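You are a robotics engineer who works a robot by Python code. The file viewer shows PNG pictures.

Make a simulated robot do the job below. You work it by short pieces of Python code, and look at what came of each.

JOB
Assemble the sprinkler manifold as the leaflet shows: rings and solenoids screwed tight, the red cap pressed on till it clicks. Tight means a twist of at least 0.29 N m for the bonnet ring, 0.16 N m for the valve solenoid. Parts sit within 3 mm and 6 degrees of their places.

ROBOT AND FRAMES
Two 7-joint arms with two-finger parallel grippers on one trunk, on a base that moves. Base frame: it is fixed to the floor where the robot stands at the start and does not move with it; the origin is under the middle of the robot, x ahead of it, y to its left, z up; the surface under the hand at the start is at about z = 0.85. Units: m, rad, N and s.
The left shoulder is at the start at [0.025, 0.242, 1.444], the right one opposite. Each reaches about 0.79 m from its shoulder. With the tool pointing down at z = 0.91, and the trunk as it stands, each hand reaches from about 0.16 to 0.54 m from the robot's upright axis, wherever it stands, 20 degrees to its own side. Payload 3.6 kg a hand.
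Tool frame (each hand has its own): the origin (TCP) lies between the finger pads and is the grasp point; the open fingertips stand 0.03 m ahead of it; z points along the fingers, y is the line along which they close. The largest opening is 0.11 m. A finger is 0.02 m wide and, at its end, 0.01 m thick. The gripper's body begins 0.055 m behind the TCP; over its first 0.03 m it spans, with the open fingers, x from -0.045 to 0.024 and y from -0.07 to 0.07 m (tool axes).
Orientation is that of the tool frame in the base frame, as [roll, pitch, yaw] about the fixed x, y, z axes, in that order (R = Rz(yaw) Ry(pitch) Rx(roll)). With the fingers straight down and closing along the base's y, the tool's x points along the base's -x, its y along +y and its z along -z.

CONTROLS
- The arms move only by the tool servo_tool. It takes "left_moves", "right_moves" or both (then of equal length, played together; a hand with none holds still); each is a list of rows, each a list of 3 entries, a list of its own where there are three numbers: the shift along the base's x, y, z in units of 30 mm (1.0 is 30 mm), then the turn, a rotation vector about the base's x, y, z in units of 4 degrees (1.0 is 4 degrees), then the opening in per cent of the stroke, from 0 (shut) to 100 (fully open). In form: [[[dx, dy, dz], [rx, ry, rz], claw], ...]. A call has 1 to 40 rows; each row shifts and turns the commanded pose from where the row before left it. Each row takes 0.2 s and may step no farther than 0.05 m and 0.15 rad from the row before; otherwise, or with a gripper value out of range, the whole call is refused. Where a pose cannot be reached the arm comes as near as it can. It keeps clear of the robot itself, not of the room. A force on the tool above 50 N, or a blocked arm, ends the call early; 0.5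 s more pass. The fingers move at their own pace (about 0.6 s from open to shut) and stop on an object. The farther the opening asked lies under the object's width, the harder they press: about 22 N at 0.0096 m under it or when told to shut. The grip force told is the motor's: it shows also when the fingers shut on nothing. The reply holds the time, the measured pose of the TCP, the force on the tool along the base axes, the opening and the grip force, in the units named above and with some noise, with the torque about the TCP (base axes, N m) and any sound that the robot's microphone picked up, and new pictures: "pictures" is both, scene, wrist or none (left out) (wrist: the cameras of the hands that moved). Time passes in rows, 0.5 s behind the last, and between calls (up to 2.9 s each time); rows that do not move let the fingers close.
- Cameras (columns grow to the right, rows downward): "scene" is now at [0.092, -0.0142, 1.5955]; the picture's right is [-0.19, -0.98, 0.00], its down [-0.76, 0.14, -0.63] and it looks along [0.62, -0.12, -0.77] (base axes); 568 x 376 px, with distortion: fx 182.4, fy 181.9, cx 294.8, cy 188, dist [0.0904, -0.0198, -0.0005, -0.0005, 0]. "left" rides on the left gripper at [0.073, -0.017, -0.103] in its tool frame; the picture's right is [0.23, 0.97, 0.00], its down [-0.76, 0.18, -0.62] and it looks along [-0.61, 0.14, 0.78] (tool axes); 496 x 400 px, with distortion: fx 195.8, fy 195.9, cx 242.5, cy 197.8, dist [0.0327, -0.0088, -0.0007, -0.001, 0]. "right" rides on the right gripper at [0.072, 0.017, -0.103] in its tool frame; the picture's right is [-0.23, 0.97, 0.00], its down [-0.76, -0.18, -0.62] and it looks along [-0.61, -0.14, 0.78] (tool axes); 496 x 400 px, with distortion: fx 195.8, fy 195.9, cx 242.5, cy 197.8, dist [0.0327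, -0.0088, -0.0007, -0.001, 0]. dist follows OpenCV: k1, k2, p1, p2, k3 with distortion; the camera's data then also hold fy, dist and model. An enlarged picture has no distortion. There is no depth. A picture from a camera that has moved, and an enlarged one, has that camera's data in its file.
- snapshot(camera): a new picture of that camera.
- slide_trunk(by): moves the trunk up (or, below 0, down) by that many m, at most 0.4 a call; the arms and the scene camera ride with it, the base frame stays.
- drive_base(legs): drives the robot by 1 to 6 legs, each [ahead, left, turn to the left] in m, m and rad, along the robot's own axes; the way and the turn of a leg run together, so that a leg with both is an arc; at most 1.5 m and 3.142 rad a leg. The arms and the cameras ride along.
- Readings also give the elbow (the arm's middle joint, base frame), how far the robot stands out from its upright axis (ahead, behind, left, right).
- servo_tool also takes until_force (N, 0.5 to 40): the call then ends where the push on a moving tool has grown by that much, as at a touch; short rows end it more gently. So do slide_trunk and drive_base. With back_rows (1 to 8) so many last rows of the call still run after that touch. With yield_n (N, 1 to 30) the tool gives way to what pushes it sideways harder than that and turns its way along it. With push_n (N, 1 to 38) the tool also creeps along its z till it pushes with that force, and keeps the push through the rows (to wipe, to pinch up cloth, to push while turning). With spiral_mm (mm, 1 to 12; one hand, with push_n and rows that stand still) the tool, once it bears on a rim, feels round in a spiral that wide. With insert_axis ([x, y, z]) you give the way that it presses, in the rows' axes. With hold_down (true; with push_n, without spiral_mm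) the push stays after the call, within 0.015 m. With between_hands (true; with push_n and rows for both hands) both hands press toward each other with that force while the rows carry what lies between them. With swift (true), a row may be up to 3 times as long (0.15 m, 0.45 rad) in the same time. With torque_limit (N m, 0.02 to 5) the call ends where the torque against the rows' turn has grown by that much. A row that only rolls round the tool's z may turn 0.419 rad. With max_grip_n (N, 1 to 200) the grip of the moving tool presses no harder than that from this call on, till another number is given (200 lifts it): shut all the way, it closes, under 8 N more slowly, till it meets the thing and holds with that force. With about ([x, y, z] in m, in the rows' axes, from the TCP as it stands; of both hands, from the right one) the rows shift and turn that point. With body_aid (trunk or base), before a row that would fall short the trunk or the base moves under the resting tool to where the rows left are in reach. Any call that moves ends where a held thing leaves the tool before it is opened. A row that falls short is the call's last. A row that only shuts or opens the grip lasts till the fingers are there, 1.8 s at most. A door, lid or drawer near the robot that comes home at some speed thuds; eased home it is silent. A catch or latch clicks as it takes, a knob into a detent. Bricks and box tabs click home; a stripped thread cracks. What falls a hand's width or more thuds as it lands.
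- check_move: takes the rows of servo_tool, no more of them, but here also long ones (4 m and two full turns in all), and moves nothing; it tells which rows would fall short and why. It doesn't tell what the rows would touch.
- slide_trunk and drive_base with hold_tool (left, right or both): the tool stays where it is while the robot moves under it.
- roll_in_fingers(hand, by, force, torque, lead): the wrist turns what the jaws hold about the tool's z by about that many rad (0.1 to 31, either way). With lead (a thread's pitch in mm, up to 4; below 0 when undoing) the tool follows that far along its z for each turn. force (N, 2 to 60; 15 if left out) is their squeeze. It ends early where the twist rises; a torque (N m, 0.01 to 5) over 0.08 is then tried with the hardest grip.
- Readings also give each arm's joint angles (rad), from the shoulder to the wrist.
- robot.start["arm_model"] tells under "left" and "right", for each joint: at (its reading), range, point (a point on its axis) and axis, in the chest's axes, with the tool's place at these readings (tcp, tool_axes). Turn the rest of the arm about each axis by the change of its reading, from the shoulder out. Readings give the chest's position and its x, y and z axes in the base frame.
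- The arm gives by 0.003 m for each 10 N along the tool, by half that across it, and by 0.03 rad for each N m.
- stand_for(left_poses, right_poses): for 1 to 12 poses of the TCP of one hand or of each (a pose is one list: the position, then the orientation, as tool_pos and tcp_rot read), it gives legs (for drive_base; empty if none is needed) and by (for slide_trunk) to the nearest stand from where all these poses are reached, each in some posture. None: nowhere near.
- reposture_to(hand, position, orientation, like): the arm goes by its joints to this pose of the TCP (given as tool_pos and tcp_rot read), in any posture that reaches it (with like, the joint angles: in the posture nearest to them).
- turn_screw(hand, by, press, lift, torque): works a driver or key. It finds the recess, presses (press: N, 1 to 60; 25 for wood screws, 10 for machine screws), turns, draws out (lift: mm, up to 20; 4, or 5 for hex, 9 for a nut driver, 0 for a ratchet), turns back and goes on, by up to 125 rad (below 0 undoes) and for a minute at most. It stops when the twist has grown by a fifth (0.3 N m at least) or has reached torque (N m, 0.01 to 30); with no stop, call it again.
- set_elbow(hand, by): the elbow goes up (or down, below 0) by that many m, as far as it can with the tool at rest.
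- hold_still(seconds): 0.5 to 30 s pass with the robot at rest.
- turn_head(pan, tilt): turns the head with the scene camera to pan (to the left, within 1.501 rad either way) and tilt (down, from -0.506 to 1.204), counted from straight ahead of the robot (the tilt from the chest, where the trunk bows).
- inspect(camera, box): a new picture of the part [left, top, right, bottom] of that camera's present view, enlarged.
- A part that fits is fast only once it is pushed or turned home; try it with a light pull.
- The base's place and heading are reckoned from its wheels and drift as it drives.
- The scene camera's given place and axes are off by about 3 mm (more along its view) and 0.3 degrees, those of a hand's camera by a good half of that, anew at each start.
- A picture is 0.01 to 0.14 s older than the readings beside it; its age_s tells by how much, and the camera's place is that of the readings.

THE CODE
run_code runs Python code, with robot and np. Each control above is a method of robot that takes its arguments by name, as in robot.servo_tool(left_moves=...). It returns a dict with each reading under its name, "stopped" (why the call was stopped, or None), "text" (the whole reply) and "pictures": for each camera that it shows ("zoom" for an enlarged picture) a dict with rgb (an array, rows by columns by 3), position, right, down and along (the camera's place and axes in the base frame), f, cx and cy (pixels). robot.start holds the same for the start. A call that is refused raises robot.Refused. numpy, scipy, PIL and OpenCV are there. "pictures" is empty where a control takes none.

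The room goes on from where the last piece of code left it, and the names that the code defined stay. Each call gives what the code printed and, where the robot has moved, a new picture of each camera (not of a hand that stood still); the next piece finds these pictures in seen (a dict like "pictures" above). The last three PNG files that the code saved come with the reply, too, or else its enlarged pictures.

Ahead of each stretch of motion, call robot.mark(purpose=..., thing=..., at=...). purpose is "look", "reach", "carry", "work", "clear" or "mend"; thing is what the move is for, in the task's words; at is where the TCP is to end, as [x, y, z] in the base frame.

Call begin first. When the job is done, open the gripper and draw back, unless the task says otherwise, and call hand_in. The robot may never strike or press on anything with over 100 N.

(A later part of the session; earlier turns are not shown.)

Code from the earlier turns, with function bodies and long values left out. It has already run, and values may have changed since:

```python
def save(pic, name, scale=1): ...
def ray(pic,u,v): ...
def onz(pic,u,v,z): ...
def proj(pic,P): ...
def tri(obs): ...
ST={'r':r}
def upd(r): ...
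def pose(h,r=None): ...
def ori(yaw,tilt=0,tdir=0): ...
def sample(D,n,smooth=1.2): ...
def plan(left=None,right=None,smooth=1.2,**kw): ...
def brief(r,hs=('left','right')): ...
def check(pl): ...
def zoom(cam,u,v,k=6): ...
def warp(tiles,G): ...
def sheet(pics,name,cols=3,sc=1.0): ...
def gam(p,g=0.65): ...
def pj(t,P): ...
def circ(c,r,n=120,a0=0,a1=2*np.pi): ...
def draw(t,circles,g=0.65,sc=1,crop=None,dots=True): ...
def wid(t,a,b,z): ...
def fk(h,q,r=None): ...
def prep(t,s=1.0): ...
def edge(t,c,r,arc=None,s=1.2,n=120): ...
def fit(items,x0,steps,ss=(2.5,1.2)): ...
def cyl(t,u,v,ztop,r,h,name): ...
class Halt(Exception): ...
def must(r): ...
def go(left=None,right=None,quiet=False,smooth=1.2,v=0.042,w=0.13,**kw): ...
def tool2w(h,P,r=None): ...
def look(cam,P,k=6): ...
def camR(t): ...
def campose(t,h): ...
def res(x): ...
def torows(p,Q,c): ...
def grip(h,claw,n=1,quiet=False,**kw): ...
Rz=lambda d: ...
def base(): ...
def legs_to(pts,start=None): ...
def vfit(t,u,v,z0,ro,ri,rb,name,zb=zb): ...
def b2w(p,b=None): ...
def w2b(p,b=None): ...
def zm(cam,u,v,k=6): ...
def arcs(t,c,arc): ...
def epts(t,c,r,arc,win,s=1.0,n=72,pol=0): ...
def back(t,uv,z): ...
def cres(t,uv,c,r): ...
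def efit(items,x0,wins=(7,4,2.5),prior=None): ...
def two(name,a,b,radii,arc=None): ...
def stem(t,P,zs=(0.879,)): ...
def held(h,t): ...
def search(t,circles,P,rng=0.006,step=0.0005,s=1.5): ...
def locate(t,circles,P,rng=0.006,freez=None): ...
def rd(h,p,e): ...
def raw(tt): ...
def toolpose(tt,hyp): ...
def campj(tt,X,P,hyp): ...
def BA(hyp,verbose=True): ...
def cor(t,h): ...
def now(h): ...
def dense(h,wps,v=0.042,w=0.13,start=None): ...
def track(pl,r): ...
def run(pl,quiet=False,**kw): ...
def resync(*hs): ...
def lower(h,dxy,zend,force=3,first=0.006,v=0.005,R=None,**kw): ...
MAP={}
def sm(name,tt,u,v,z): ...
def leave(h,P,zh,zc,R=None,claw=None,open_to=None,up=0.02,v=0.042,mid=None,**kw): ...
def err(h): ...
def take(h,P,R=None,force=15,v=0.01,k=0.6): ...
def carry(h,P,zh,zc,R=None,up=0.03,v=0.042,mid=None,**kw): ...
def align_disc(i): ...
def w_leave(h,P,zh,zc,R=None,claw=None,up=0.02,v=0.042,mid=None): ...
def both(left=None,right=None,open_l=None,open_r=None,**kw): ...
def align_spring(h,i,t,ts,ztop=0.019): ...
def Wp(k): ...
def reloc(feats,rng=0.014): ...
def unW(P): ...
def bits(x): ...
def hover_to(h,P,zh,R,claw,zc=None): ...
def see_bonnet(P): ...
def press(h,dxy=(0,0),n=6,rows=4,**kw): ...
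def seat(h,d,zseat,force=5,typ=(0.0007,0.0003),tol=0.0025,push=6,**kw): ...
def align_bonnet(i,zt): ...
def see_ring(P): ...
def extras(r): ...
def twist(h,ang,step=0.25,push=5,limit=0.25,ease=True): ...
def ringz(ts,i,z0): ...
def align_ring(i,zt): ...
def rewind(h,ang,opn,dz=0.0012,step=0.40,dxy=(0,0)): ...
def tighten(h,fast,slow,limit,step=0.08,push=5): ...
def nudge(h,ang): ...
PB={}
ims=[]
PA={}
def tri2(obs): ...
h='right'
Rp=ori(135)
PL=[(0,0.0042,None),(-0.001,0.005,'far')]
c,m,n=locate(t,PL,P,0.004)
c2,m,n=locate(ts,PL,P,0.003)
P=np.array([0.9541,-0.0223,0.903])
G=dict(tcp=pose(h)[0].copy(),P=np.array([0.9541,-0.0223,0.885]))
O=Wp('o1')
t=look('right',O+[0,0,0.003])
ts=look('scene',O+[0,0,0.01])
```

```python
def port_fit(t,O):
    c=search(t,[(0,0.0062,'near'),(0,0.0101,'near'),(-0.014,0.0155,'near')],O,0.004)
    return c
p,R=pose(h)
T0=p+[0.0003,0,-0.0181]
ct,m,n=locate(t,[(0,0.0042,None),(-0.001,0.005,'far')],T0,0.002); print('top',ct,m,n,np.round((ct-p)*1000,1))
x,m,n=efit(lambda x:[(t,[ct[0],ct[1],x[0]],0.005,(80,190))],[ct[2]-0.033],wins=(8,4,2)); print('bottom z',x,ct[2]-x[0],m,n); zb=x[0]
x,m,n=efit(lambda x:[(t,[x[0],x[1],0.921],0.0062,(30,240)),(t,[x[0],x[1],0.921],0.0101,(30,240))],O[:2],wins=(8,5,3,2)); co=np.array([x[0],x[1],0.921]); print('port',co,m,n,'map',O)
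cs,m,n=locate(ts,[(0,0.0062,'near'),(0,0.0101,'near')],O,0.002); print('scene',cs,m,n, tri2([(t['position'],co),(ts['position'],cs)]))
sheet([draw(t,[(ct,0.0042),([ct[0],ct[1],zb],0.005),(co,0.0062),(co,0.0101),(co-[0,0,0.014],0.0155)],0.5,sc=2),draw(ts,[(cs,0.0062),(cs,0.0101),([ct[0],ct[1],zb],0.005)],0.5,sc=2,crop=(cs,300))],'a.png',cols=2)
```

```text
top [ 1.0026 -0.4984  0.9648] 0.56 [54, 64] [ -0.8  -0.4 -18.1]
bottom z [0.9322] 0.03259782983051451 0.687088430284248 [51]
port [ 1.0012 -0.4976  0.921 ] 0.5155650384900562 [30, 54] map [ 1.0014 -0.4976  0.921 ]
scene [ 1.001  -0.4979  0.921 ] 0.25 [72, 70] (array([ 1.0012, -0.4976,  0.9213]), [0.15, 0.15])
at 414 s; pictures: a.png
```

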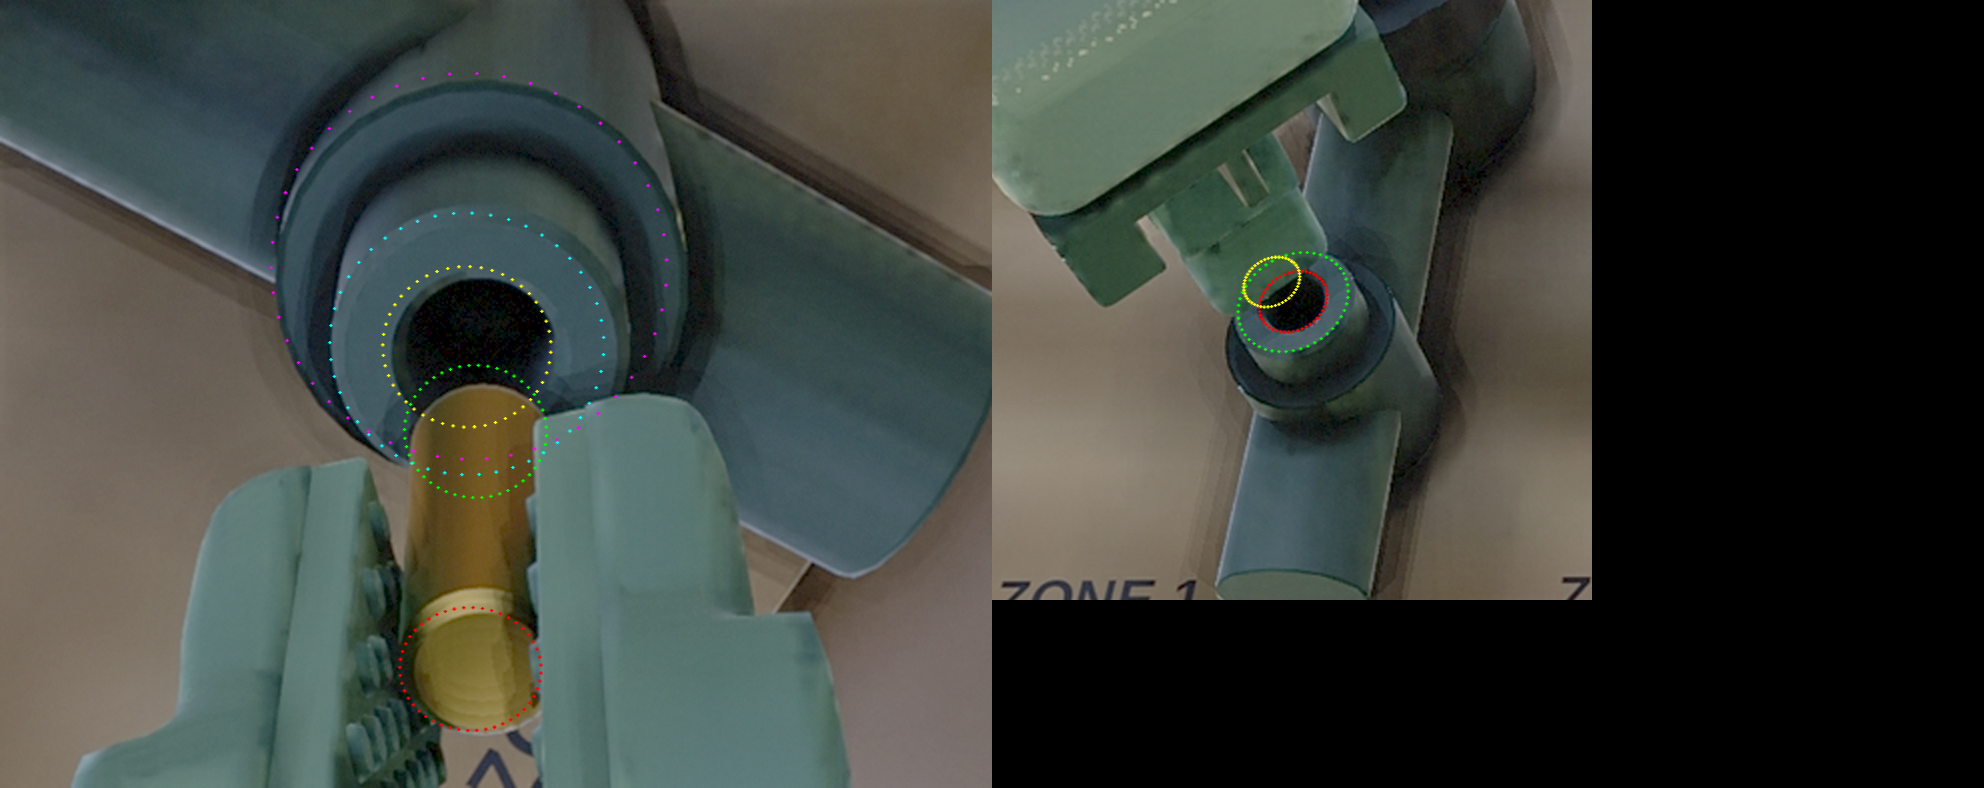

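```python
def plunger_fit(t,ts,O,ztop_off=-0.0181):
    p,R=pose('right')
    C=[(0,0.0055,(-70,70)),(0,0.0101,(-100,100)),(-0.0135,0.0158,(-90,90))]
    c=search(t,C,O,0.004,0.00025)
    x,m,n=efit(lambda x:[(t,[x[0],x[1],0.921],0.0101,(-100,100)),(t,[x[0],x[1],x[2]],x[3],(-95,95))],[c[0],c[1],0.9075,0.0158],wins=(4,2.5,2)); co=np.array([x[0],x[1],0.921]); print('port',co,x[2:],m,n,'map',O)
    return co,x
co,x=plunger_fit(t,ts,O)
y,m,n=efit(lambda x:[(t,[x[0],x[1],x[2]],0.005,(-80,80)),(t,[x[0],x[1],ct[2]-0.001],0.005,(-45,45)),(t,[x[0],x[1],ct[2]],x[3],(-45,45)),(t,[x[0],x[1],ct[2]],x[3],(150,210))],[p[0],p[1],0.935,0.004],wins=(8,5,3,2)); print(y,m,n,np.round((y[:3]-p)*1000,1))
sheet([draw(t,[([y[0],y[1],ct[2]],y[3]),(y[:3],0.005),([y[0],y[1],ct[2]-0.001],0.005),(co,0.0062),(co,0.0101),([co[0],co[1],x[2]],x[3])],0.5,sc=2.5)],'a.png',cols=1)
```

```text
port [ 1.0024 -0.4976  0.921 ] [0.9084 0.0161] 0.23303869498761834 [71, 71] map [ 1.0014 -0.4976  0.921 ]
[ 1.0032 -0.4982  0.9349  0.0041] 0.34142146979578947 [65, 71, 70, 66] [ -0.2  -0.2 -48. ]
at 414 s; pictures: a.png
```

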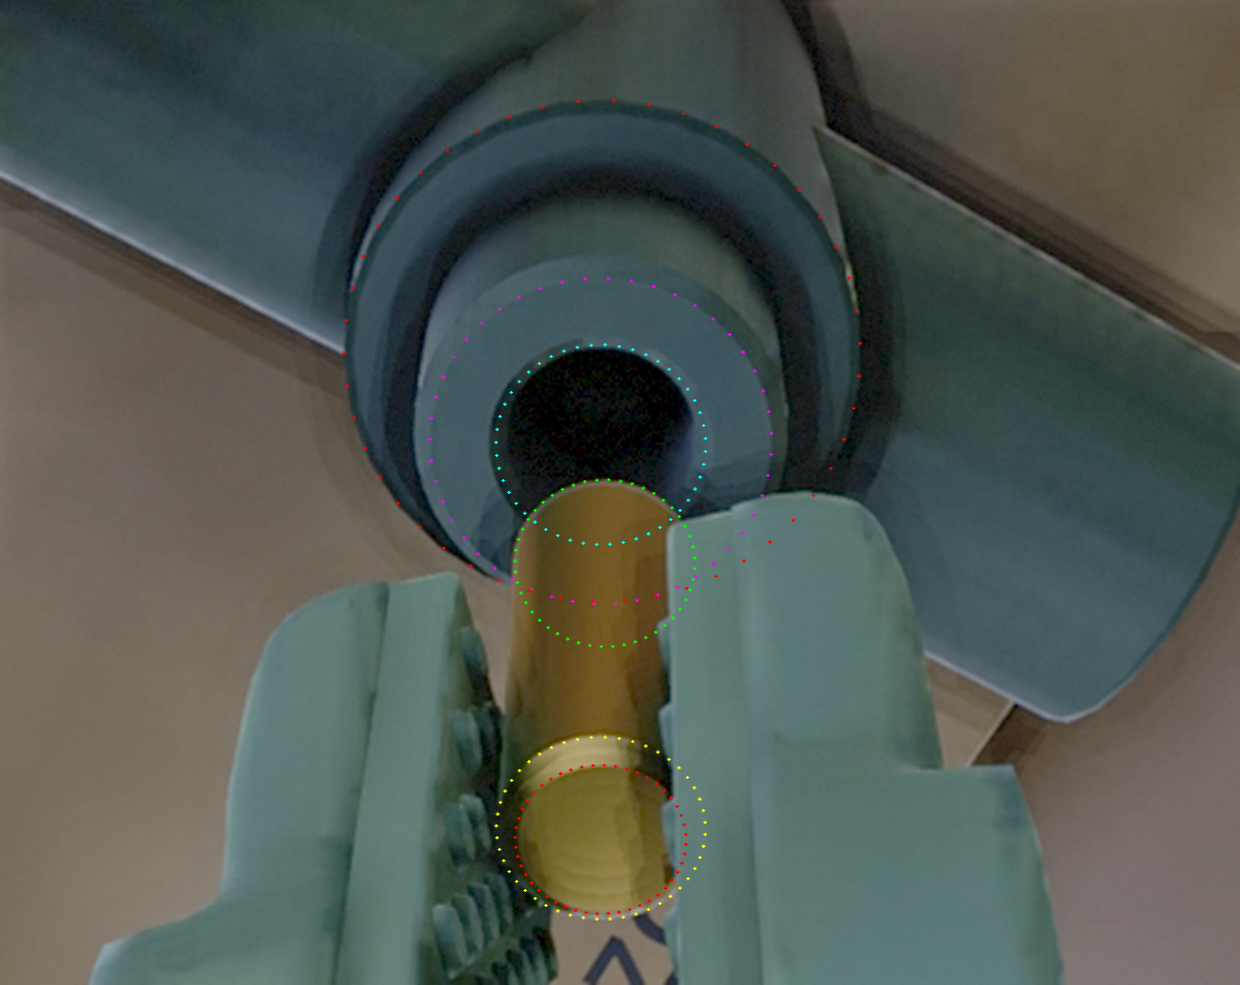

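```python
d=co[:2]-y[:2]; goal=pose(h)[0][:2]+d; print(d,goal)
r=lower(h,d+0.6*err(h)[:2],0.9525,force=3,first=0.007,v=0.004)
print('left over',np.round((goal-pose(h)[0][:2])*1000,1))
t=look('right',co+[0,0,0.003]); ts=look('scene',co+[0,0,0.01])
sheet([gam(t,0.55),gam(ts,0.55)],'a.png',cols=2,sc=1.5)
```

```text
[-0.0008  0.0006] [ 1.0026 -0.4974]
touch [ 1.0036 -0.4959  0.9681] moved [  0.2   2.1 -14.8] err [ 1.6  1.4 -0. ] F [-0.5, 0.0, -0.6] M [0.01, 0.04, 0.01] w 0.0093
left over [-1.  -1.5]
at 415 s; pictures: scene, right, a.png
```

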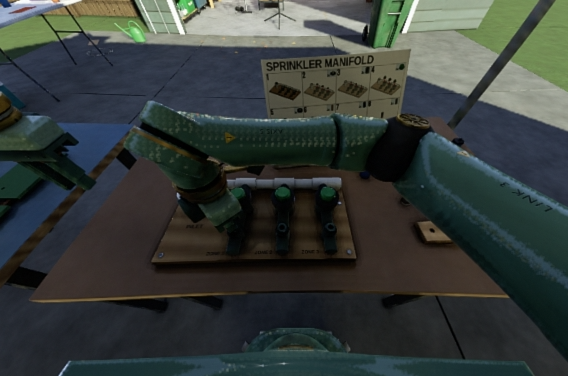

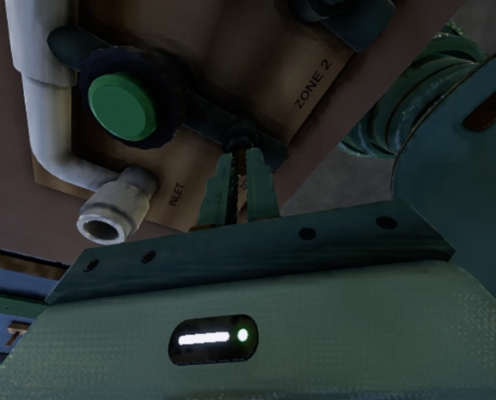

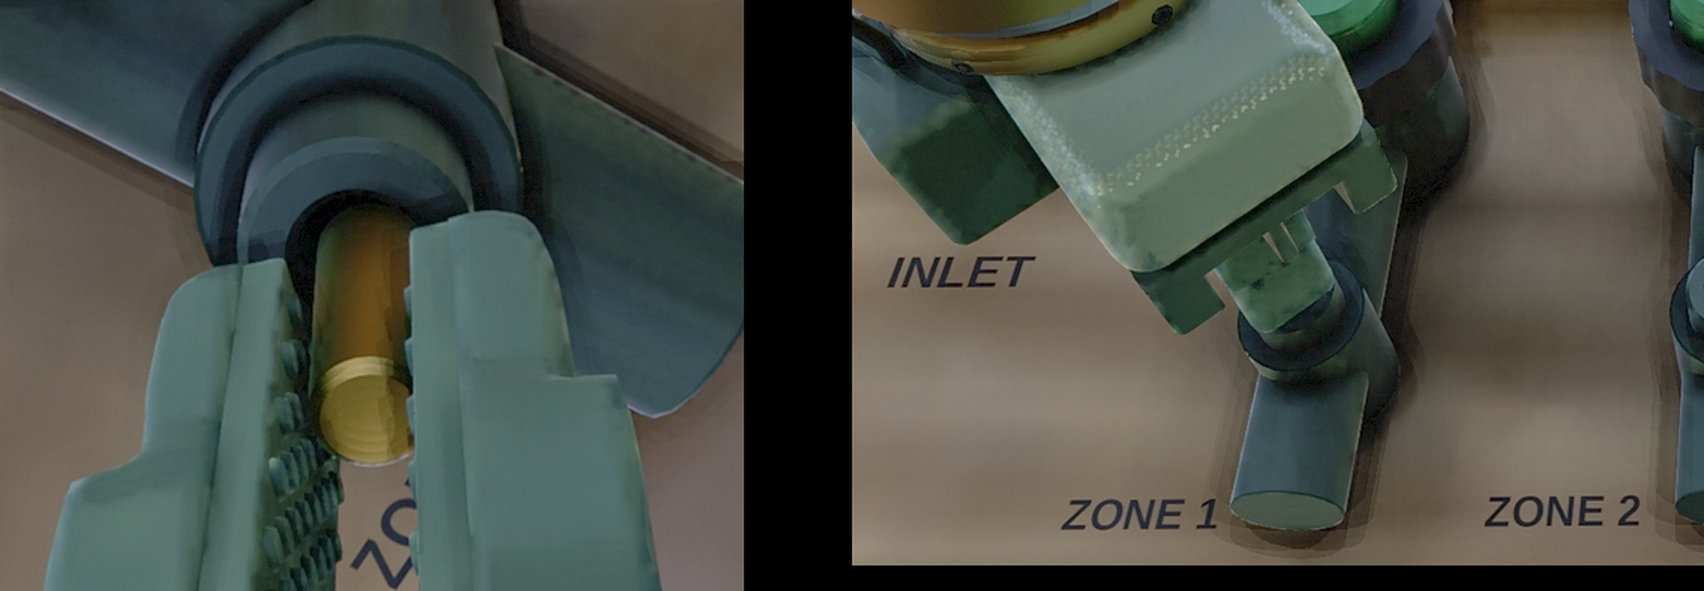

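```python
d=goal-pose(h)[0][:2]
r=lower(h,d,0.9525,force=5,first=0.0005,v=0.004)
print('left over',np.round((goal-pose(h)[0][:2])*1000,1))
t=look('right',co+[0,0,0.003]); ts=look('scene',co+[0,0,0.01])
sheet([gam(t,0.55),gam(ts,0.55)],'a.png',cols=2,sc=1.5)
```

```text
touch [ 1.0015 -0.498   0.9561] moved [ -2.1  -2.1 -12. ] err [ 0.5  0.8 -0. ] F [0.9, 2.1, 1.8] M [0.05, -0.04, 0.0] w 0.0093
left over [1.1 0.6]
at 417 s; pictures: scene, right, a.png
```

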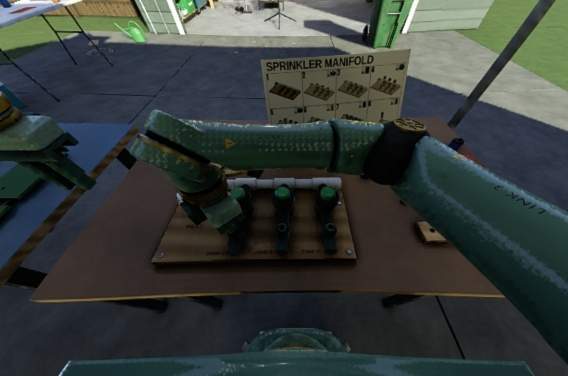

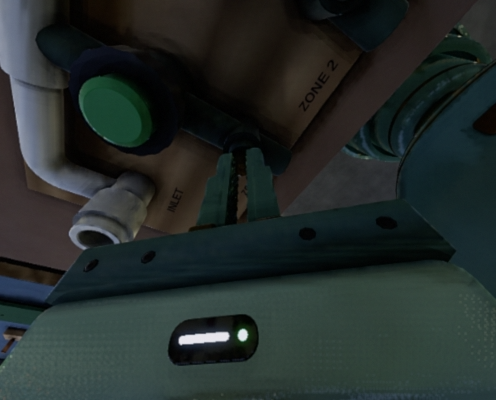

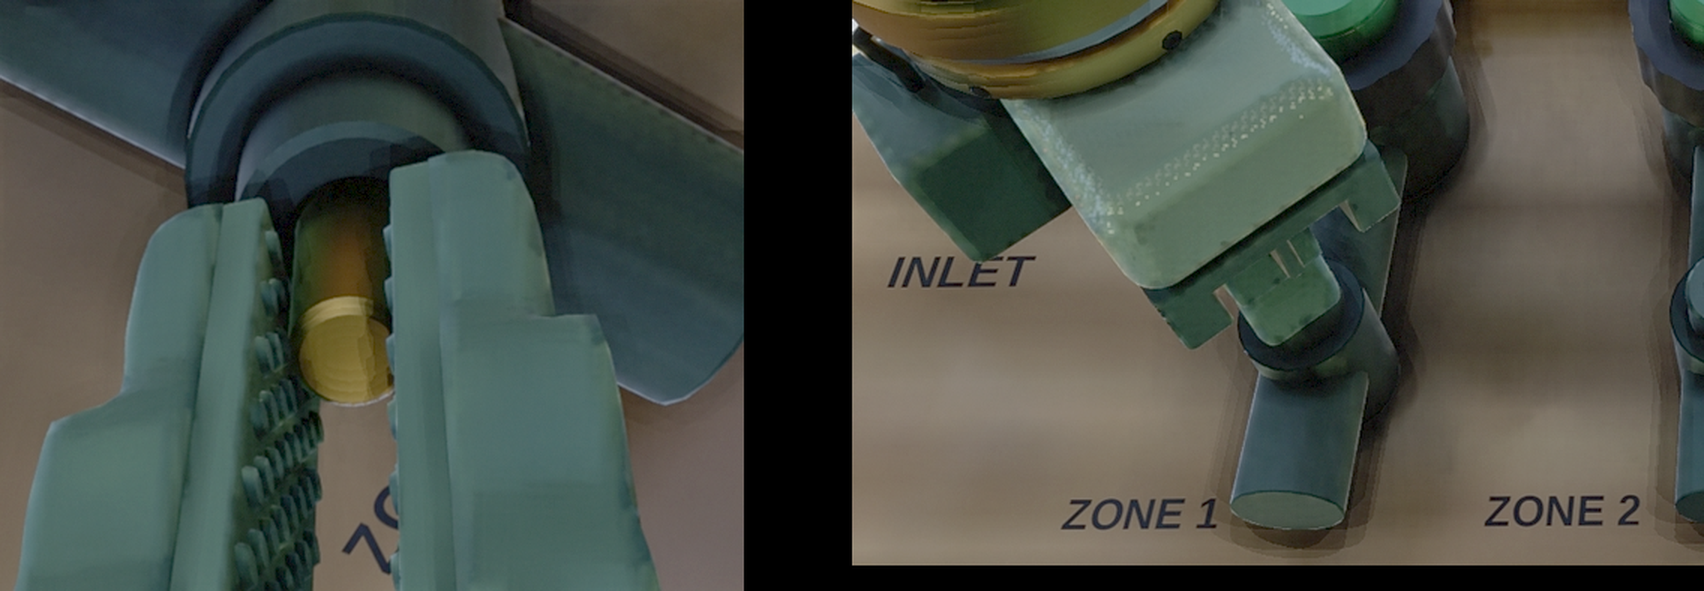

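```python
robot.mark(purpose='work',thing='brass plunger',at=[1.002,-0.4975,0.955])
r=press(h,(0.0007,0.0008),6,4)
```

```text
None [ 1.0015 -0.4979  0.9561] moved [0.  0.1 0. ] F [1.0, 1.3, 5.2] M [0.07, -0.03, 0.01] w 0.0093 t 418.1
at 418 s; pictures: scene
```

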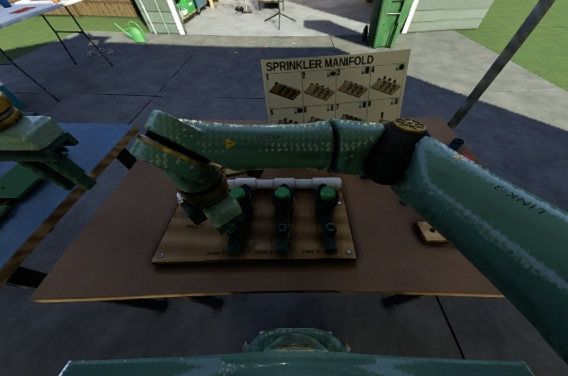

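```python
resync('right'); MAP['p2']=unW([0.9484,0.0275,0.885]); MAP['p3']=unW([0.9427,0.0772,0.885]); P=Wp('p2')
robot.mark(purpose='reach',thing='brass plunger',at=[P[0],P[1],0.903])
leave(h,P,0.926,0.995,Rp,claw=36,open_to=36,up=0.018)
def plunger_see(P):
    t=look('right',P); ts=look('scene',P)
    c,m,n=locate(t,PL,P,0.004); print(P,c,m,n,'tcp',pose('right')[0])
    c2,m,n=locate(ts,PL,P,0.002); print('scene',c2,m,n)
    return t,ts,c,c2
t,ts,c,c2=plunger_see(P)
O=Wp('o1'); t1=look('scene',O+[0,0,0.01]); x,m,n=efit(lambda x:[(t1,[O[0],O[1],x[0]],0.0041,None)],[0.938],wins=(6,4,2)); print('plunger 1 top',x,m,n)
sheet([draw(t,[(c,0.0042),(c-[0,0,0.001],0.005),(c-[0,0,0.02],0.005)],0.6),draw(t1,[([O[0],O[1],x[0]],0.0041),(O,0.0101)],0.6)],'a.png',cols=2,sc=1.5)
```

```text
right [0.9495 0.026  0.9239] yaw 134.9 z [-0.003 -0.001 -1.   ] F [-0.8, 0.6, -0.8] M [0.01, -0.02, 0.01] w 0.04 gf 0.0 
   q [1.477, 1.475, -1.435, 2.183, -2.22, 1.777, 1.005] elb [1.1771, 0.2052, 1.1418]
t 422.6 base [1.346, -0.3356, -3.087] chest [1.2821, -0.3404, 1.1599] out [0.454, 0.294, 0.611, 0.616] ["right joints allow a turn about the tool's z of: [1.92, -4.014]", 'stops so far: 1']
   err [ 0.8 -1.1 -1.6]
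[0.9484 0.0275 0.885 ] [0.9482 0.027  0.885 ] 0.68 [72, 57] tcp [0.9495 0.026  0.9239]
scene [0.9484 0.0275 0.885 ] 0.24 [62, 72]
plunger 1 top [0.9378] 0.7721134101178823 [45]
at 423 s; pictures: scene, right, a.png
```

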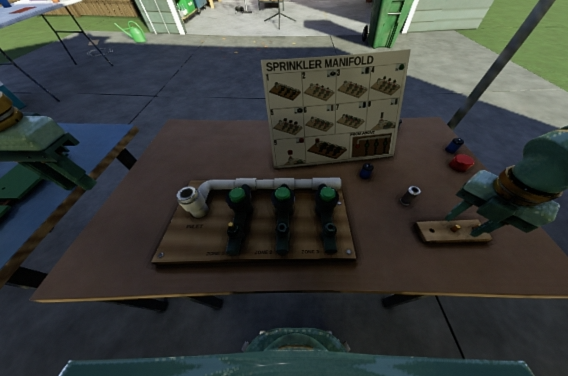

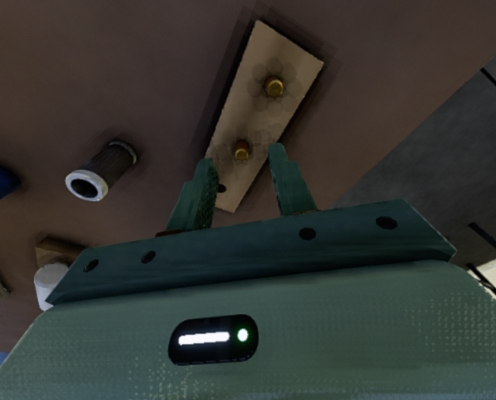

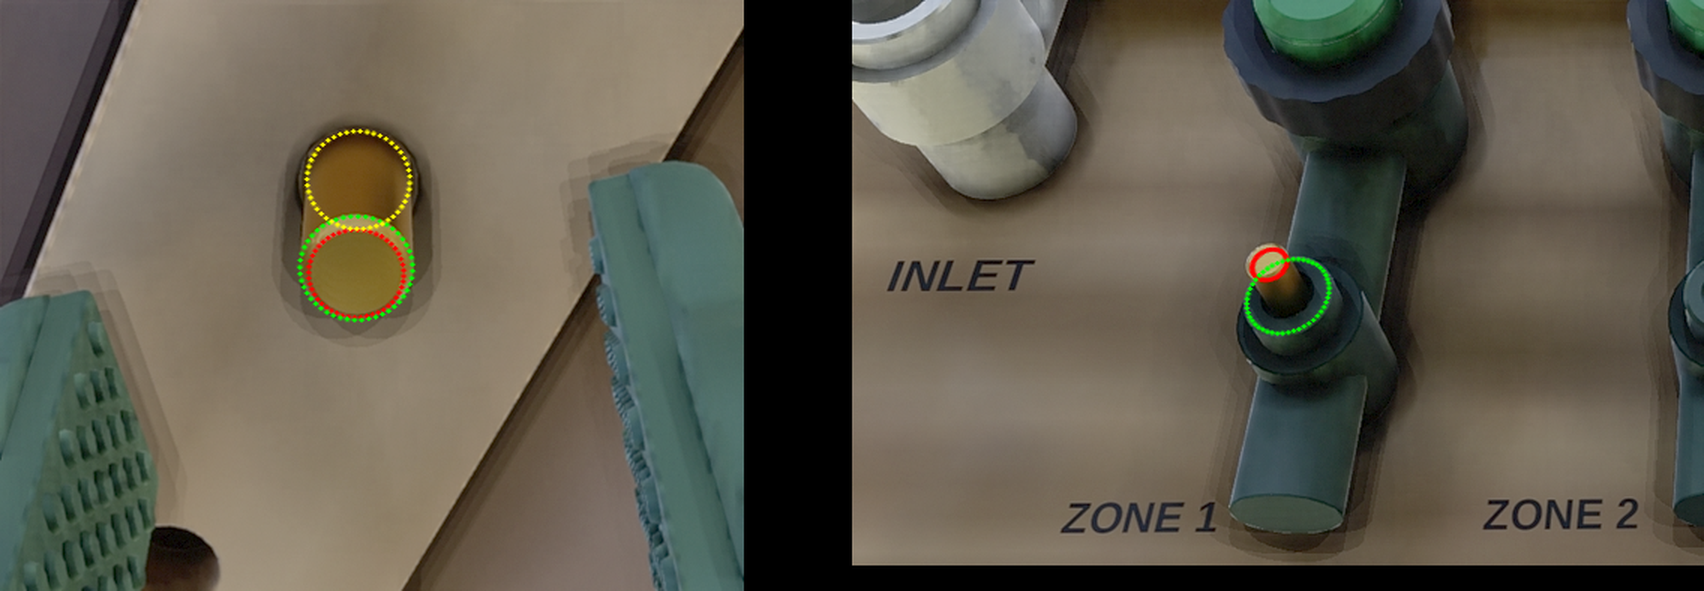

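```python
def plunger_held(O):
    t=look('right',O+[0,0,0.003]); p,R=pose('right')
    co,x=plunger_fit(t,None,O)
    zt=p[2]+ZT
    y,m,n=efit(lambda x:[(t,[x[0],x[1],zt-0.030],0.005,(-60,60)),(t,[x[0],x[1],zt-0.001],0.005,(-45,45)),(t,[x[0],x[1],zt],0.0041,(-45,45)),(t,[x[0],x[1],zt],0.0041,(150,210))],[p[0],p[1]],wins=(8,5,3,2)); print('held',y,m,n,np.round((y-p[:2])*1000,1))
    sheet([draw(t,[([y[0],y[1],zt],0.0041),([y[0],y[1],zt-0.03],0.005),([y[0],y[1],zt-0.001],0.005),(co,0.0062),(co,0.0101),([co[0],co[1],x[2]],x[3])],0.5,sc=2)],'a.png',cols=1)
    return co,y
take(h,[0.9483,0.0271,0.903],Rp,force=15,k=0.3)
ZT=0.885-pose(h)[0][2]; print('offset',np.round((np.array([0.9483,0.0271,0.885])-pose(h)[0])*1000,1))
assert 0.006<ST['r']['right_grip_width']<0.012
O=Wp('o2')
robot.mark(purpose='carry',thing='brass plunger',at=[O[0],O[1],0.956])
carry(h,O-[0.0007,0.0003,0],0.975,1.0,Rp,up=0.028,mid=[([0.985,-0.17,1.003],Rp,None,0.042)])
co,y=plunger_held(O); print('d',np.round((co[:2]-y)*1000,1),np.round((O[:2]-y)*1000,1))
```

```text
right [0.9468 0.0262 0.9015] yaw 134.9 z [-0.003 -0.001 -1.   ] F [-0.4, -0.2, 0.3] M [-0.01, 0.02, -0.02] w 0.0094 gf 14.1 
   q [1.426, 1.463, -1.456, 2.166, -2.232, 1.703, 1.037] elb [1.1744, 0.2036, 1.1386]
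t 425.0 base [1.346, -0.3356, -3.087] chest [1.2822, -0.3405, 1.1599] out [0.454, 0.294, 0.611, 0.615] ["right joints allow a turn about the tool's z of: [1.92, -4.014]", 'stops so far: 1']
   err [-0.9 -0.9 -1.5]
offset [  1.5   0.9 -16.5]
right [ 0.9939 -0.3889  0.9744] yaw 134.9 z [-0.001 -0.001 -1.   ] F [0.2, 1.0, -0.5] M [0.01, 0.01, -0.01] w 0.0093 gf 13.9 
   q [1.628, 0.126, -1.435, 1.95, -2.377, 2.14, 1.916] elb [0.939, -0.106, 1.1228]
t 428.8 base [1.346, -0.3356, -3.087] chest [1.2826, -0.3404, 1.1577] out [0.457, 0.294, 0.611, 0.314] ["right joints allow a turn about the tool's z of: [1.396, -5.061]", 'stops so far: 1']
   err [ 0.4 -0.6 -0.4]
port [ 0.9951 -0.3887  0.921 ] [0.9084 0.0161] 0.22960422681122575 [64, 70] map [ 0.9941 -0.3878  0.921 ]
held [ 0.9932 -0.3884] 0.5095497496025021 [71, 71, 70, 72] [-0.7  0.5]
d [ 1.9 -0.3] [0.9 0.6]
at 429 s; pictures: scene, right, a.png
```

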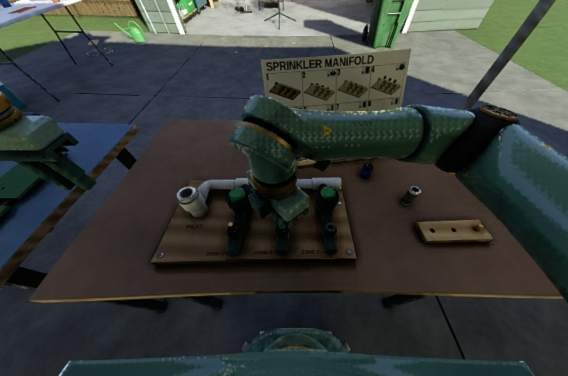

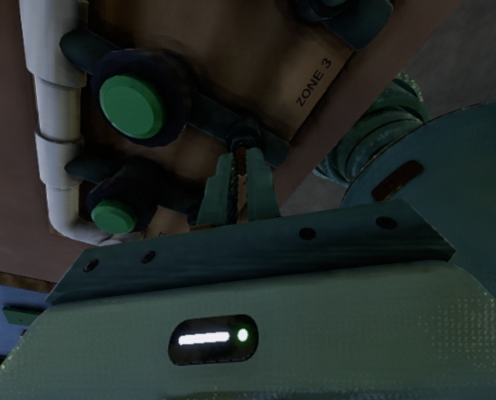

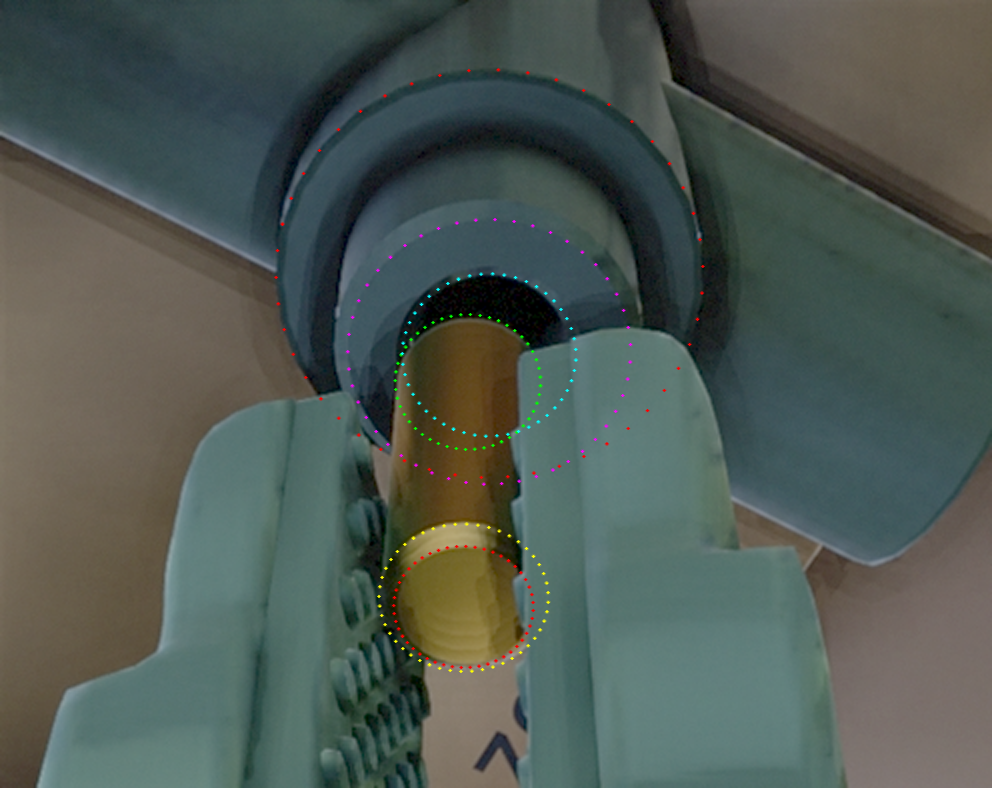

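```python
d=np.array([0.0012,0.0002]); goal=pose(h)[0][:2]+d; zs_=0.938-ZT
r=lower(h,d-[0.0002,0.0002],zs_-0.003,force=5,first=0.003,v=0.004)
p=pose(h)[0]; print('left over',np.round((goal-p[:2])*1000,1),'high by',round((p[2]-zs_)*1000,1))
t=look('right',co+[0,0,0.003]); sheet([gam(t,0.55)],'a.png',cols=1,sc=1.5)
```

```text
touch [ 0.9954 -0.3902  0.9663] moved [ 1.5 -1.3 -8.1] err [ 0.9 -1.9 -0. ] F [0.1, 0.5, 0.2] M [0.02, -0.02, -0.01] w 0.0093
left over [-0.3  1.5] high by 11.8
at 430 s; pictures: scene, right, a.png
```

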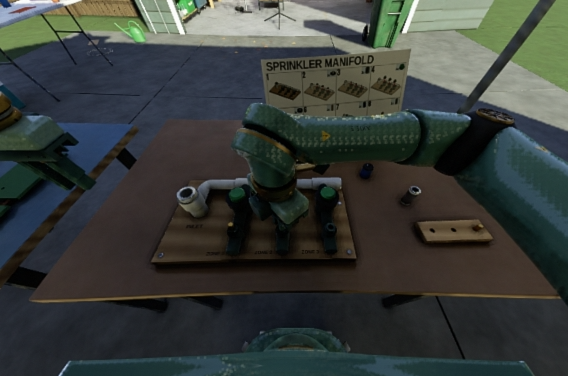

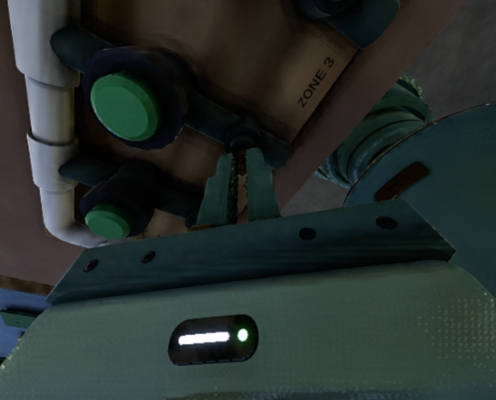

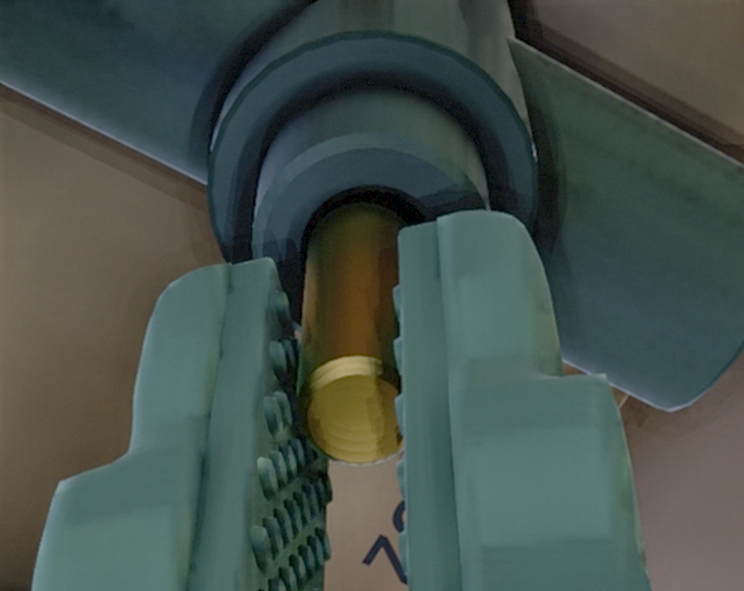

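```python
r=lower(h,(-0.0003,0.0014),zs_-0.003,force=6,first=0.0005,v=0.004)
p=pose(h)[0]; print('left over',np.round((goal-p[:2])*1000,1),'high by',round((p[2]-zs_)*1000,1))
t=look('right',co+[0,0,0.003]); sheet([gam(t,0.55)],'a.png',cols=1,sc=1.2)
```

```text
touch [ 0.994  -0.3876  0.9565] moved [-1.4  2.6 -9.8] err [-0.2 -0.7 -0. ] F [0.9, -2.3, 1.2] M [-0.08, -0.01, -0.01] w 0.0093
left over [ 1.1 -1.1] high by 2.0
at 432 s; pictures: scene, right, a.png
```

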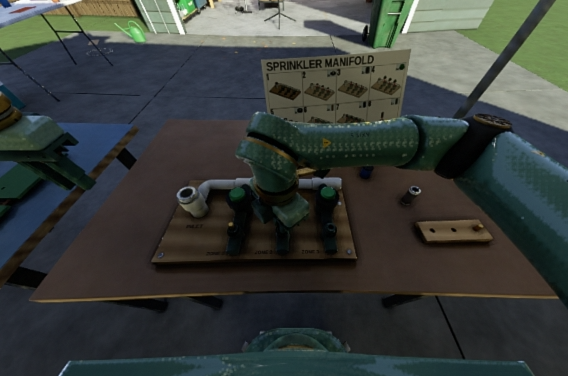

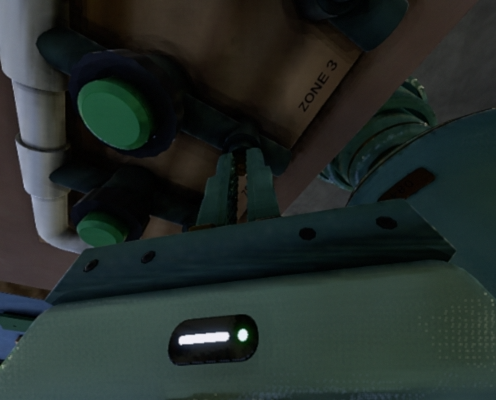

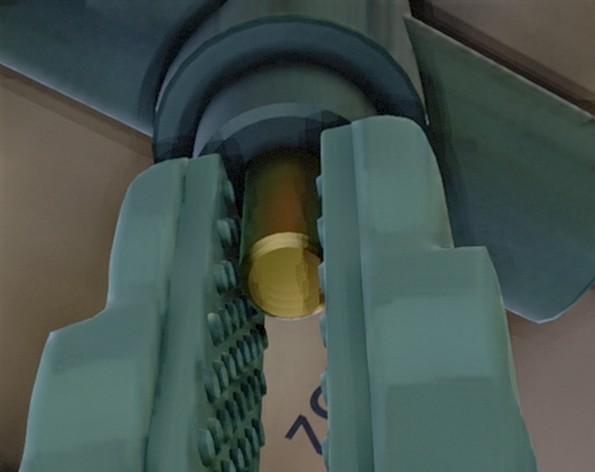

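```python
resync('right'); P=Wp('p3')
robot.mark(purpose='reach',thing='brass plunger',at=[P[0],P[1],0.903])
leave(h,P,0.927,0.995,Rp,claw=36,open_to=36,up=0.018)
t,ts,c,c2=plunger_see(P)
def ptop(k):
    O=Wp(k); t1=look('scene',O+[0,0,0.01]); x,m,n=efit(lambda x:[(t1,[x[0],x[1],x[2]],0.0041,'near'),(t1,[x[0],x[1],x[2]-0.001],0.005,'far')],[O[0],O[1],0.938],wins=(6,4,2),prior=[0.0002,0.0002,1]); print(k,'plunger top',x,m,n)
    return draw(t1,[(x,0.0041),(O,0.0101)],0.6,sc=2.5,crop=(x,200))
sheet([draw(t,[(c,0.0042),(c-[0,0,0.001],0.005),(c-[0,0,0.02],0.005)],0.6),ptop('o1'),ptop('o2')],'a.png',cols=3,sc=1.2)
```

```text
right [0.9438 0.0794 0.925 ] yaw 134.9 z [ 0.    -0.004 -1.   ] F [0.2, 0.1, -0.3] M [-0.01, -0.01, -0.01] w 0.0398 gf 0.0 
   q [1.522, 1.559, -1.475, 2.066, -2.171, 1.752, 0.812] elb [1.2006, 0.2079, 1.1488]
t 436.1 base [1.346, -0.3356, -3.087] chest [1.2827, -0.3403, 1.1577] out [0.454, 0.294, 0.611, 0.617] ["right joints allow a turn about the tool's z of: [2.094, -3.665]", 'stops so far: 1']
   err [ 0.8  1.6 -1.5]
[0.9427 0.0772 0.885 ] [0.9423 0.0761 0.885 ] 0.72 [71, 63] tcp [0.9438 0.0794 0.925 ]
scene [0.943  0.0772 0.885 ] 0.25 [60, 72]
o1 plunger top [ 1.0014 -0.4975  0.938 ] 0.47250609048021563 [72, 36]
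o2 plunger top [ 0.9941 -0.3874  0.9389] 0.1748987051056788 [40, 72]
at 436 s; pictures: scene, right, a.png
```

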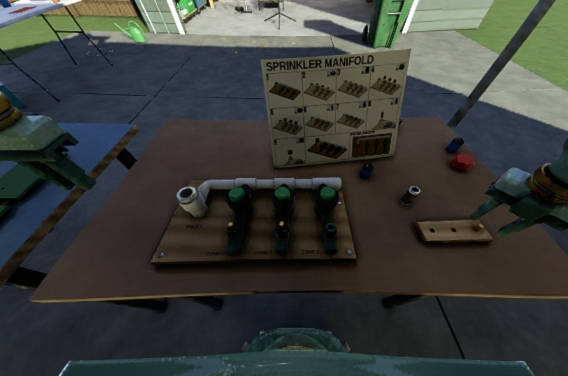

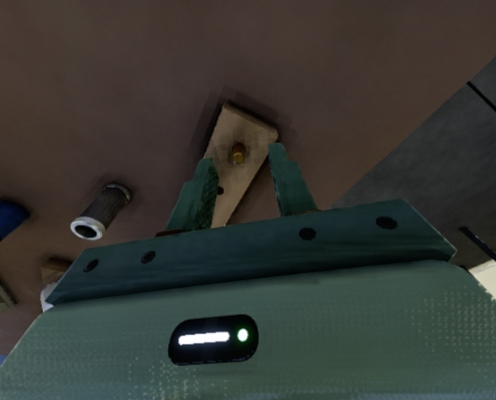

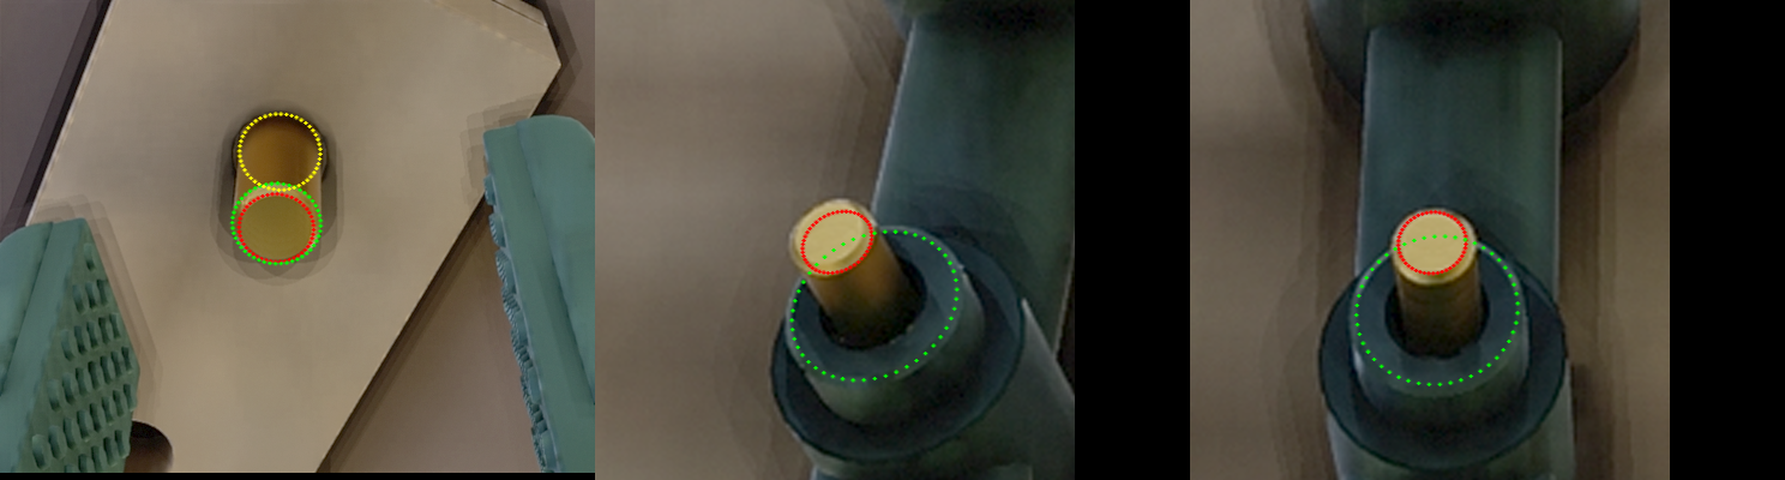

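```python
take(h,[0.9424,0.0763,0.9035],Rp,force=15,k=0.3)
ZT=0.885-pose(h)[0][2]; print('offset',np.round((np.array([0.9424,0.0763,0.885])-pose(h)[0])*1000,1))
assert 0.006<ST['r']['right_grip_width']<0.012
O=Wp('o3')
robot.mark(purpose='carry',thing='brass plunger',at=[O[0],O[1],0.956])
carry(h,O,0.975,0.995,Rp,up=0.028,mid=[([0.98,-0.12,0.997],Rp,None,0.042)])
co,y=plunger_held(O); print('d',np.round((co[:2]-y)*1000,1),np.round((O[:2]-y)*1000,1))
```

```text
right [0.9426 0.0775 0.9051] yaw 134.8 z [ 0.004 -0.005 -1.   ] F [0.4, 1.1, 1.2] M [0.01, 0.02, 0.03] w 0.0092 gf 14.8 
   q [1.48, 1.538, -1.497, 2.054, -2.175, 1.684, 0.859] elb [1.1939, 0.2117, 1.1492]
t 438.7 base [1.346, -0.3356, -3.087] chest [1.2829, -0.3403, 1.1577] out [0.454, 0.294, 0.611, 0.616] ["right joints allow a turn about the tool's z of: [2.094, -3.84]", 'stops so far: 1']
   err [0.3 1.3 0.9]
offset [ -0.2  -1.2 -20.1]
right [ 0.9862 -0.2781  0.9755] yaw 134.8 z [ 0.     0.002 -1.   ] F [0.0, -0.4, -0.7] M [0.02, 0.03, 0.0] w 0.0092 gf 15.0 
   q [1.644, 0.496, -1.417, 2.229, -2.306, 2.114, 1.845] elb [0.9584, 0.007, 1.1258]
t 442.1 base [1.346, -0.3356, -3.087] chest [1.2825, -0.3404, 1.1549] out [0.453, 0.294, 0.611, 0.426] ["right joints allow a turn about the tool's z of: [1.571, -5.061]", 'stops so far: 1']
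   err [-0.9 -0.2  0.4]
port [ 0.9863 -0.2769  0.921 ] [0.9058 0.0154] 0.5112089598171455 [55, 46] map [ 0.9874 -0.2778  0.921 ]
held [ 0.9857 -0.2777] 0.48941355248054164 [72, 68, 72, 72] [-0.5  0.4]
d [0.6 0.9] [ 1.7 -0.1]
at 442 s; pictures: scene, right, a.png
```

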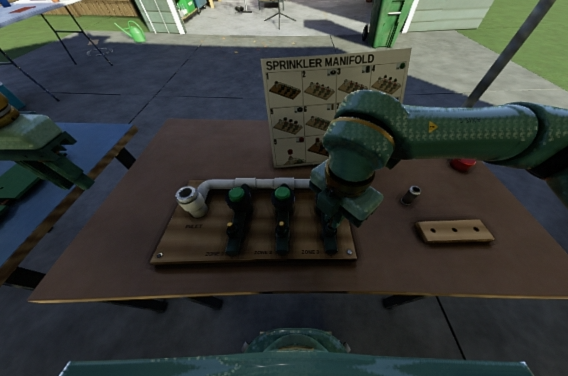

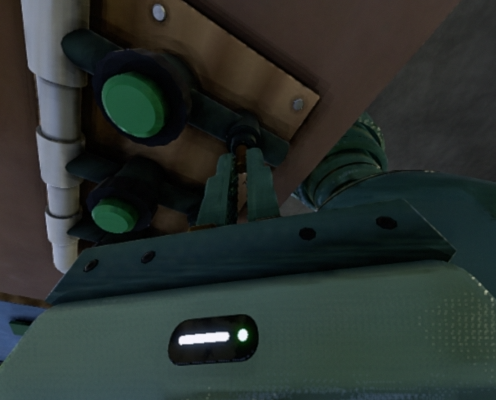

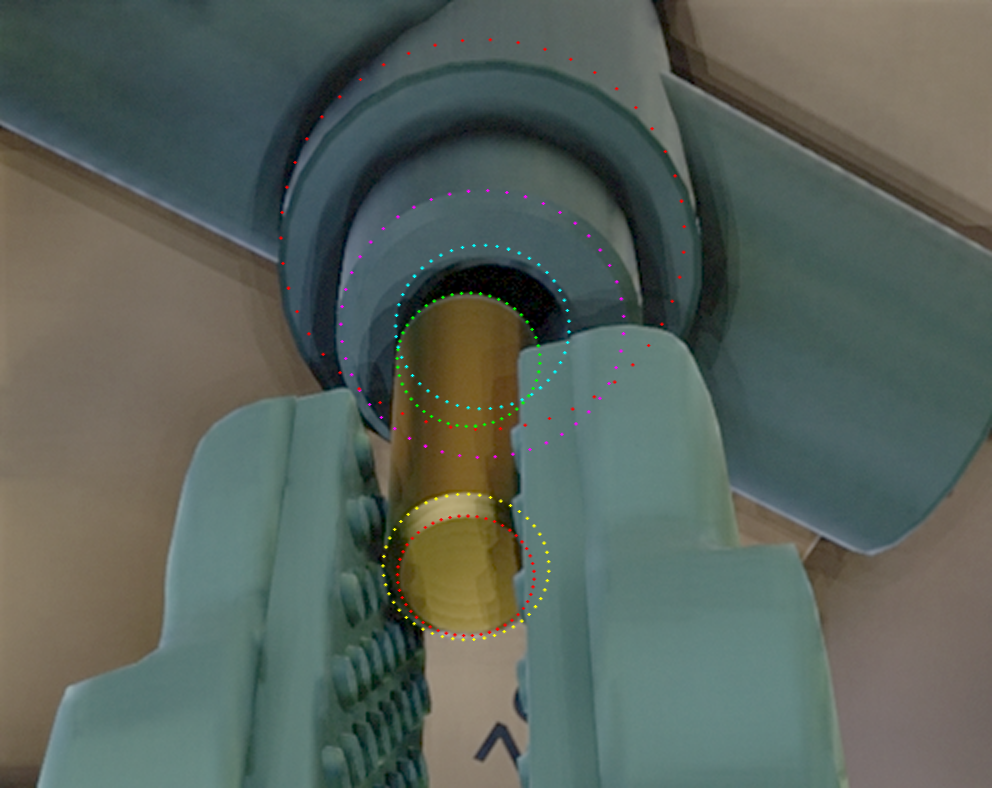

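```python
def plunger_fit(t,ts,O):
    C=[(0,0.0101,(-100,100)),(-0.0126,0.0161,(-95,95))]
    c=search(t,C[1:],O,0.004,0.00025)
    co,m,n=locate(t,C,c,0); print('port',co,m,n,'map',O)
    return co,[0,0,0.9084,0.0161]
co,y=plunger_held(O); print('d',np.round((co[:2]-y)*1000,1),np.round((O[:2]-y)*1000,1))
```

```text
port [ 0.9874 -0.2777  0.921 ] 0.24 [60, 70] map [ 0.9874 -0.2778  0.921 ]
held [ 0.9857 -0.2777] 0.4884791070083225 [72, 68, 71, 72] [-0.5  0.4]
d [1.7 0.1] [ 1.7 -0.1]
at 442 s; pictures: a.png
```

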